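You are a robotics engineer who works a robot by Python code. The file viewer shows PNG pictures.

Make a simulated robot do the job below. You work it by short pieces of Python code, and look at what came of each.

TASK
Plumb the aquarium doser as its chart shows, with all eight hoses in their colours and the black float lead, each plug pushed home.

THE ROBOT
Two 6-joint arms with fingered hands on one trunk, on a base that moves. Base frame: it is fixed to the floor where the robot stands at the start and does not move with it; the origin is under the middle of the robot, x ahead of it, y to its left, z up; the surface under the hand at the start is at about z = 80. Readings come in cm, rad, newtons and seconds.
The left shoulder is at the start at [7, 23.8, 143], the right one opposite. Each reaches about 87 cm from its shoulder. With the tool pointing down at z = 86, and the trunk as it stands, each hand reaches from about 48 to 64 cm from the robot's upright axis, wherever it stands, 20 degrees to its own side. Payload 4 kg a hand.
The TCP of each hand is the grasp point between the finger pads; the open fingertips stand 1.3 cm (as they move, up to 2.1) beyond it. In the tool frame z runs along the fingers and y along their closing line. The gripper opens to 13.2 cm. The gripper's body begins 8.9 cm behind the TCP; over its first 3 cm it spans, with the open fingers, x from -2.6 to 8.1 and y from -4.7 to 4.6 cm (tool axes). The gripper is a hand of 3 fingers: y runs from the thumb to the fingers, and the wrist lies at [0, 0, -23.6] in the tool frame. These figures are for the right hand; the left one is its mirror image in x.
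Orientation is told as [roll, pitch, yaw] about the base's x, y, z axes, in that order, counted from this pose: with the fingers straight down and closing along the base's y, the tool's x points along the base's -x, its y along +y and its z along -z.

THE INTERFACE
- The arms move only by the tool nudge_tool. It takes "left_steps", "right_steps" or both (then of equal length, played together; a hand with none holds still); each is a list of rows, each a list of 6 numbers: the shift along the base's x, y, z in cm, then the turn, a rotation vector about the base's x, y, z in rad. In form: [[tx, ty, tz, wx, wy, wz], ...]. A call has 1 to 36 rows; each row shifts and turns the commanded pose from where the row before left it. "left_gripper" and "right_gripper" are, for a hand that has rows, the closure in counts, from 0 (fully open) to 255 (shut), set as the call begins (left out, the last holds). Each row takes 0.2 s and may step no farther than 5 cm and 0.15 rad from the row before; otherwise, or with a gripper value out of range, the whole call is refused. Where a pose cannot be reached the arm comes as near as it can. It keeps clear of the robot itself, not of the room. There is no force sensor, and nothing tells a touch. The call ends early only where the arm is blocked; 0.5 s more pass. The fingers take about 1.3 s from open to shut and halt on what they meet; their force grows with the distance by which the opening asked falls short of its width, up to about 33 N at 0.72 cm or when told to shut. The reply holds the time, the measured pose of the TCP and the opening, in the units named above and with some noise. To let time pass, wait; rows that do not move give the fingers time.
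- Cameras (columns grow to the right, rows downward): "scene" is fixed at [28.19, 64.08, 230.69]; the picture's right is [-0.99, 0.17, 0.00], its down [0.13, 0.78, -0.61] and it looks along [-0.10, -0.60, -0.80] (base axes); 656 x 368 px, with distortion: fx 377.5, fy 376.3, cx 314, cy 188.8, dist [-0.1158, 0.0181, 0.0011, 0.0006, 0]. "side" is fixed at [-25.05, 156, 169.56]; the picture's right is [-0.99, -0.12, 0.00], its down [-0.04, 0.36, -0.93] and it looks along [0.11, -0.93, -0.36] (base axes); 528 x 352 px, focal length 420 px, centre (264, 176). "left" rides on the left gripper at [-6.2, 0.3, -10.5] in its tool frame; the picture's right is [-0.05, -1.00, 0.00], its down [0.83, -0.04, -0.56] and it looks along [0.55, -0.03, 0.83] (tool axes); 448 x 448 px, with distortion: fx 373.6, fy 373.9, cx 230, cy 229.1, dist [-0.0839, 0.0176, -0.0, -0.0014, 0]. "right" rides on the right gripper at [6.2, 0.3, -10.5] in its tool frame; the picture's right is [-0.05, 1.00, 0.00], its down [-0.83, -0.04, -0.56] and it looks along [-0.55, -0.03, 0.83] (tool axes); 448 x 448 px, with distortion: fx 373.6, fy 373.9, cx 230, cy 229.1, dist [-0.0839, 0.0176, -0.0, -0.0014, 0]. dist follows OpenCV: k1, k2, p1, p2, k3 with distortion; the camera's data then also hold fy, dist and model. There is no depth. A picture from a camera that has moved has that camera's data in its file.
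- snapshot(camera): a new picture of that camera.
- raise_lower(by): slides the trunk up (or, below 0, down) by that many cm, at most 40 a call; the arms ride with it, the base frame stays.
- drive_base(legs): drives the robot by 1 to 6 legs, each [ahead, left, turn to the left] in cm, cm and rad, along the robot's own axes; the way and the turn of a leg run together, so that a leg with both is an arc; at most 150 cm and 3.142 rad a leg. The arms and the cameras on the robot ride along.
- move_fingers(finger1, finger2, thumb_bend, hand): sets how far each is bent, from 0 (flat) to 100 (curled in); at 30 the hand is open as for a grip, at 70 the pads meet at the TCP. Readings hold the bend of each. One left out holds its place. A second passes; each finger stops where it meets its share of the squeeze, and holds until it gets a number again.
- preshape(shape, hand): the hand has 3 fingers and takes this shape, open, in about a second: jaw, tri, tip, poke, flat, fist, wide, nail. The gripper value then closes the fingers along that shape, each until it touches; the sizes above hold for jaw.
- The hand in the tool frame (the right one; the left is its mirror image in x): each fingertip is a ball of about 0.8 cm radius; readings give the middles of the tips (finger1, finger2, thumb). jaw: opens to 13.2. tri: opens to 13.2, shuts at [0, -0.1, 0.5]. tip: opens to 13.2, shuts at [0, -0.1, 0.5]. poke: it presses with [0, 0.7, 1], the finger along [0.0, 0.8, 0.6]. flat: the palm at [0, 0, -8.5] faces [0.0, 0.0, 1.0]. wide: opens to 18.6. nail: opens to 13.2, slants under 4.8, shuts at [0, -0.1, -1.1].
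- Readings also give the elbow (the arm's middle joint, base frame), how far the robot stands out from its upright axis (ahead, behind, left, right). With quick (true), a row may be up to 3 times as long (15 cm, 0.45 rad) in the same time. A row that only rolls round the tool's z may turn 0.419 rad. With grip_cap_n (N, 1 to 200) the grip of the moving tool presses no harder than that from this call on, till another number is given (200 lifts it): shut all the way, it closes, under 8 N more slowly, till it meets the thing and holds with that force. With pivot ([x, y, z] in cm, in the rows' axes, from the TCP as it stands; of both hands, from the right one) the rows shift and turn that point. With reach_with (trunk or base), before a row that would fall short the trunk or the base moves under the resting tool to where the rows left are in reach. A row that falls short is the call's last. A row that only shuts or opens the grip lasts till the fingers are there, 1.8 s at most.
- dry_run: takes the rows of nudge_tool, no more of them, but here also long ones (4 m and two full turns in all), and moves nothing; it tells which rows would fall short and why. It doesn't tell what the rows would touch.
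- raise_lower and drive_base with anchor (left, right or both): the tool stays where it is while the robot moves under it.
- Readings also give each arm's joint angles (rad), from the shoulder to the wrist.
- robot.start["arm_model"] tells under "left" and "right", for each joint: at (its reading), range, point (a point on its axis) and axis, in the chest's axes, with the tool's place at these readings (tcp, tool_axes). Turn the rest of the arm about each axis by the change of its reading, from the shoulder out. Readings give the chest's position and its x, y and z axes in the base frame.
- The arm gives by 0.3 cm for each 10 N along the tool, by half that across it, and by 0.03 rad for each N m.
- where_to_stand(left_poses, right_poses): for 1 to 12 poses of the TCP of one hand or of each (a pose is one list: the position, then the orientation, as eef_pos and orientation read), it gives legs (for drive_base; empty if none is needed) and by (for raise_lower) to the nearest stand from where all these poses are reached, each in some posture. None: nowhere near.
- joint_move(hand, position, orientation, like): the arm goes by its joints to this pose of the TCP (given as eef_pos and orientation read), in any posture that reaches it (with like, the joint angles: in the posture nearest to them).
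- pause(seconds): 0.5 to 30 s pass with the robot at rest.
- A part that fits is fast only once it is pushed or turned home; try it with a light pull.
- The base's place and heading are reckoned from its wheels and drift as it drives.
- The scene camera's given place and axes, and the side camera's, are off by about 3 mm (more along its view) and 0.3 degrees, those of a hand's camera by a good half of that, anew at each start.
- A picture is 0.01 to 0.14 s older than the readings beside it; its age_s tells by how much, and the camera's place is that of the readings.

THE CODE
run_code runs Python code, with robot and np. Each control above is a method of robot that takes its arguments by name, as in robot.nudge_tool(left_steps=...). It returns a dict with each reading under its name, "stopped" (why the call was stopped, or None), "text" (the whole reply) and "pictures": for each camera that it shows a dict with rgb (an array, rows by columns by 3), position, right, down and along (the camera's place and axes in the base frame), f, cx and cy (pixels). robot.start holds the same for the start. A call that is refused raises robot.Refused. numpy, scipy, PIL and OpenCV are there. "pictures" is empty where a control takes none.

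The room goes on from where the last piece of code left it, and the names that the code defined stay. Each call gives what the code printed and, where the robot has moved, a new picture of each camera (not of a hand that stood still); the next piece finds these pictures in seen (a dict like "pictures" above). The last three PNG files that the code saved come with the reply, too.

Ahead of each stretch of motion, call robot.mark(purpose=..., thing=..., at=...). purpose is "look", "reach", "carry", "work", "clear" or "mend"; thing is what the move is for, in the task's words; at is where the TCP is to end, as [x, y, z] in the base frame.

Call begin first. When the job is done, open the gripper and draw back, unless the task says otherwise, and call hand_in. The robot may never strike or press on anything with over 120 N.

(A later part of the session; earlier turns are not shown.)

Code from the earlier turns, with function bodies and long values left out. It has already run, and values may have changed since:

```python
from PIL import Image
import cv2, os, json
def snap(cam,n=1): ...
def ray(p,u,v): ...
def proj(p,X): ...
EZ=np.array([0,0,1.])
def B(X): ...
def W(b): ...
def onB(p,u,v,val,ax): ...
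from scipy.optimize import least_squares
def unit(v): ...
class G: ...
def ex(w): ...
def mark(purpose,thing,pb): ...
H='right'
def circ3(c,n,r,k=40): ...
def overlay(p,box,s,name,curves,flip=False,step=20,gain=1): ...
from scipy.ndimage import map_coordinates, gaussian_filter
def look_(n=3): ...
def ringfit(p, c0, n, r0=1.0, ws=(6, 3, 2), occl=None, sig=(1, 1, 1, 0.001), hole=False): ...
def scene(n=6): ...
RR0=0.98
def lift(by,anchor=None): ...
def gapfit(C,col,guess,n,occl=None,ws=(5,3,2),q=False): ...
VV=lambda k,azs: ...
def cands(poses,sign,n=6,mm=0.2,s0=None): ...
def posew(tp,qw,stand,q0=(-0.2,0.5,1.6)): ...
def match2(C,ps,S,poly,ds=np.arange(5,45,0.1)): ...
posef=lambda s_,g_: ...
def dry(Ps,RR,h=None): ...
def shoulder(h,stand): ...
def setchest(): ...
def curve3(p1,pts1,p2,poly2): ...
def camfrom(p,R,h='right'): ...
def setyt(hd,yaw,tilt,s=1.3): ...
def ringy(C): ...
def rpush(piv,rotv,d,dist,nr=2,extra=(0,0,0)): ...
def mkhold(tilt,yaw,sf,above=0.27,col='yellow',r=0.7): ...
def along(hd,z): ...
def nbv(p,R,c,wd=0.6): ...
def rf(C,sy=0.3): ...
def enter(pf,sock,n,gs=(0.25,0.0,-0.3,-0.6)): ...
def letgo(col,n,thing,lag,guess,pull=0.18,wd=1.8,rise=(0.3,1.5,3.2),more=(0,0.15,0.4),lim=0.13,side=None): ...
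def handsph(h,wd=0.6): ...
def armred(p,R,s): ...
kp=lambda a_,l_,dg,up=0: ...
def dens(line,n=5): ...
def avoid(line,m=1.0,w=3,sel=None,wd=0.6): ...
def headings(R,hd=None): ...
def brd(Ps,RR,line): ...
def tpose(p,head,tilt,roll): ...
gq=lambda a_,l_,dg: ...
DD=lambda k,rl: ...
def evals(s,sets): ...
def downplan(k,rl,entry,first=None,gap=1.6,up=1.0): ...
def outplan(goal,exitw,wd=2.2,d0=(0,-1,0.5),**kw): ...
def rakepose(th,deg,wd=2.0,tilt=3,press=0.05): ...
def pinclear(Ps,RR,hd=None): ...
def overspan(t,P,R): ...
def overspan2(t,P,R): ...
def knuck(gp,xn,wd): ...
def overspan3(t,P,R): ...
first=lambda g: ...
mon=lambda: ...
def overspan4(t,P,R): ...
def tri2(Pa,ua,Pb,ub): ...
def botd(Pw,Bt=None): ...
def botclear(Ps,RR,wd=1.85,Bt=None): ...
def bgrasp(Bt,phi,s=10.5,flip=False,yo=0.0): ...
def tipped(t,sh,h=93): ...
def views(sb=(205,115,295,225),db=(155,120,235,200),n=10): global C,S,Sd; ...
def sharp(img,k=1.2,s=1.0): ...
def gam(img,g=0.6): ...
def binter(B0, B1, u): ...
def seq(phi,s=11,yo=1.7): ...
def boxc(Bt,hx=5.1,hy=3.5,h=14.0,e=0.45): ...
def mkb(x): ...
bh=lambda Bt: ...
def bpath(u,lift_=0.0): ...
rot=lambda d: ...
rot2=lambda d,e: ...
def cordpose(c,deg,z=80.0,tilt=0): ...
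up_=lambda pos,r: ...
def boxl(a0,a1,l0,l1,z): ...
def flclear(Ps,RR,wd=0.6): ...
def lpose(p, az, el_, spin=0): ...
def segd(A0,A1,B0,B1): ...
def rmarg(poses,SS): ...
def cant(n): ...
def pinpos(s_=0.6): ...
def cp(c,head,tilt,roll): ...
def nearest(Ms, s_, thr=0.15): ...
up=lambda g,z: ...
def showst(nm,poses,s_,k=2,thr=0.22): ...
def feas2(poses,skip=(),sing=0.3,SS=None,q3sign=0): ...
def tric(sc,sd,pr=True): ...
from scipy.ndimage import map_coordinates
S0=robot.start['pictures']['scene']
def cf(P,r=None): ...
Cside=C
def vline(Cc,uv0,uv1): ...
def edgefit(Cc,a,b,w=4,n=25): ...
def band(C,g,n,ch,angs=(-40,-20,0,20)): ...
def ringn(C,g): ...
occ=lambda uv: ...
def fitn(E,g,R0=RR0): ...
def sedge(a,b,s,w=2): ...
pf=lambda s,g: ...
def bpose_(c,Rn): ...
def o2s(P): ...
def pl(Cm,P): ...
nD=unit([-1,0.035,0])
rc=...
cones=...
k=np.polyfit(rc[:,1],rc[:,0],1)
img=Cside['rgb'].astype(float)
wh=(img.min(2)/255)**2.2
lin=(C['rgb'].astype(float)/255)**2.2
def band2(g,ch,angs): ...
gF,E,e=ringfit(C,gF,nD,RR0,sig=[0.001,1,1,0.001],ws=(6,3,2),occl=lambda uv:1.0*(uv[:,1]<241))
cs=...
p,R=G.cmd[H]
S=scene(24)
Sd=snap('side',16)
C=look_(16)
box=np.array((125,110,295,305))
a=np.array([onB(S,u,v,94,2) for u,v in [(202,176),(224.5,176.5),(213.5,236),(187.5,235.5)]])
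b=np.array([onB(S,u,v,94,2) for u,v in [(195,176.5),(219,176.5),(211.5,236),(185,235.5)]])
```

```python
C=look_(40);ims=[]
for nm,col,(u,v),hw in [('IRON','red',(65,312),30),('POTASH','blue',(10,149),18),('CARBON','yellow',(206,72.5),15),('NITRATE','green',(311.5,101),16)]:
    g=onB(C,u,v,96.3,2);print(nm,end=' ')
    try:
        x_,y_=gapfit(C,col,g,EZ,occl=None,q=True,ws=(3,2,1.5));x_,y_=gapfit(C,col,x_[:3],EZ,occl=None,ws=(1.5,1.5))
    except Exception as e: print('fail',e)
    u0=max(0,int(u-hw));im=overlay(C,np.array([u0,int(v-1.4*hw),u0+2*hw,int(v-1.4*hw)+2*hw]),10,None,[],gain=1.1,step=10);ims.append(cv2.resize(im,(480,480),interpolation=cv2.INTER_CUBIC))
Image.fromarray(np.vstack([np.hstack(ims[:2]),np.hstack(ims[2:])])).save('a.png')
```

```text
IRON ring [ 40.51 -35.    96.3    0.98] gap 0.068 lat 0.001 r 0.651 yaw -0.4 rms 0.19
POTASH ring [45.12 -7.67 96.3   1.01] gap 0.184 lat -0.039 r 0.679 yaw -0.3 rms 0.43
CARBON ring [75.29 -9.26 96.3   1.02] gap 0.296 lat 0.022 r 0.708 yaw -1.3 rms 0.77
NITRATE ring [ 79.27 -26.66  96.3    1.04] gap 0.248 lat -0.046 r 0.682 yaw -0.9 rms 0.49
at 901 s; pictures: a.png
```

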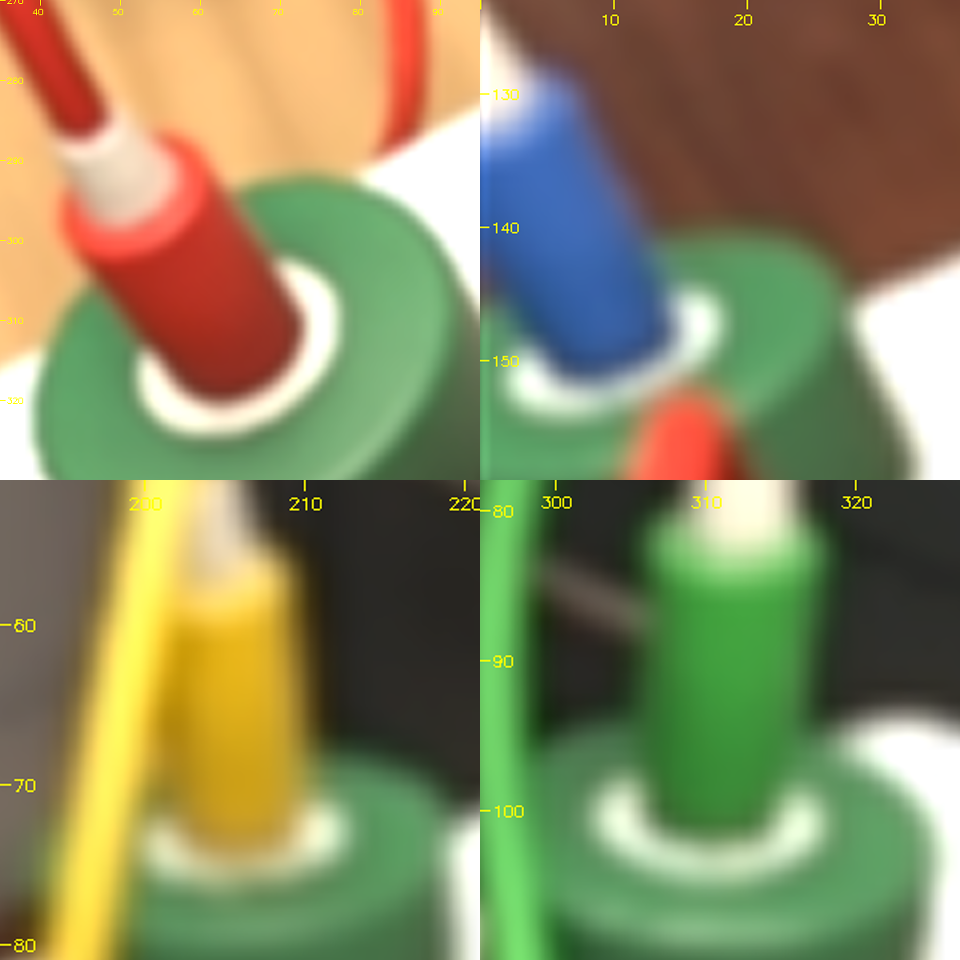

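```python
def rays(Cm,u0,v0,nu,nv,ss):
    uu,vv=np.meshgrid(u0+(np.arange(nu*ss)+.5)/ss,v0+(np.arange(nv*ss)+.5)/ss)
    cu=np.linspace(u0,u0+nu,5);cv_=np.linspace(v0,v0+nv,5);Wg=np.array([[B(ray(Cm,a,b)[1]) for a in cu] for b in cv_])
    from scipy.interpolate import RegularGridInterpolator as RG
    w=RG((cv_,cu),Wg)(np.stack([vv,uu],-1));return B(Cm['position']),w/np.linalg.norm(w,axis=-1,keepdims=True)
def cover(o,w,c,gap,r=0.69,R=0.965):
    t=(c[2]-o[2])/w[...,2];P=o[:2]+w[...,:2]*t[...,None];ring=np.linalg.norm(P-c[:2],axis=-1)<R
    def at(z): return o[:2]+w[...,:2]*((z-o[2])/w[...,2])[...,None]
    A=at(c[2]+gap)-c[:2];D=at(c[2]+gap+2.6)-c[:2]-A;s=np.clip(-(A*D).sum(-1)/(D*D).sum(-1),0,1);plug=np.linalg.norm(A+D*s[...,None],axis=-1)<r
    return plug*1.0,(ring&~plug)*1.0,(~ring&~plug)*1.0
lin=(C['rgb'].astype(float)/255)**2.2
for nm,g,badf in [('IRON',[40.51,-35.0,96.3],None),('POTASH',[45.12,-7.67,96.3],lambda u,v:np.hypot(u-15.5,v-156)<6.5),('CARBON',[75.29,-9.26,96.3],lambda u,v:u<202.5-(v-70)*0.17),('NITRATE',[79.27,-26.66,96.3],None)]:
    g=np.array(g);c=proj(C,W(g));sc=373/np.linalg.norm(B(C['position'])-g);hw=int(sc*1.5)+4;u0=max(0,int(c[0])-hw);v0=int(c[1])-hw;n=2*hw;ss=6
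    o,w=rays(C,u0,v0,n,n,ss);I=lin[v0:v0+n,u0:u0+n]
    uu,vv=np.meshgrid(u0+np.arange(n)+.5,v0+np.arange(n)+.5);w1=w[ss//2::ss,ss//2::ss];P=o[:2]+w1[...,:2]*((g[2]-o[2])/w1[...,2])[...,None]-g[:2]
    h=unit(np.r_[o[:2]-g[:2],0])[:2];m=(np.linalg.norm(P,axis=-1)<1.6)&(P@h>-0.5)
    if badf: m&=~badf(uu,vv)
    def res(x,gap):
        cv3=cover(o,w,g+[x[0],x[1],0],gap);A=np.stack([cv2.resize(gaussian_filter(a,x[2]*ss),(n,n),interpolation=cv2.INTER_AREA)[m] for a in cv3],1)
        k=np.linalg.lstsq(A,I[m],rcond=None)[0];return (A@k-I[m]).ravel(),k
    out=[]
    for gap in (0.0,0.05,0.1,0.15,0.25,0.35):
        s=least_squares(lambda x:res(x,gap)[0],[0,0,0.8],diff_step=None,x_scale=[0.05,0.05,0.1],jac=lambda x:np.stack([(res(x+d_,gap)[0]-res(x-d_,gap)[0])/(2*d_.sum()) for d_ in np.diag([0.03,0.03,0.05])],1),max_nfev=12)
        out.append('%.2f: %.4f (w %.2f)'%(gap,np.sqrt(np.mean(s.fun**2)),res(s.x,gap)[1][1].mean()))
    print(nm,' | '.join(out))
```

```text
IRON 0.00: 0.0469 (w 0.85) | 0.05: 0.0509 (w 0.81) | 0.10: 0.0585 (w 0.78) | 0.15: 0.0686 (w 0.75) | 0.25: 0.0916 (w 0.70) | 0.35: 0.1128 (w 0.65)
POTASH 0.00: 0.0318 (w 0.93) | 0.05: 0.0416 (w 0.84) | 0.10: 0.0558 (w 0.74) | 0.15: 0.0692 (w 0.68) | 0.25: 0.0944 (w 0.59) | 0.35: 0.1192 (w 0.53)
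CARBON 0.00: 0.0363 (w 0.82) | 0.05: 0.0509 (w 0.68) | 0.10: 0.0594 (w 0.56) | 0.15: 0.0656 (w 0.50) | 0.25: 0.0719 (w 0.42) | 0.35: 0.0774 (w 0.39)
NITRATE 0.00: 0.0220 (w 0.93) | 0.05: 0.0257 (w 0.82) | 0.10: 0.0388 (w 0.72) | 0.15: 0.0490 (w 0.63) | 0.25: 0.0679 (w 0.52) | 0.35: 0.0865 (w 0.48)
at 901 s; pictures: none, as the robot has not moved
```

Request:
hand_in()

```text
Handed in.
```

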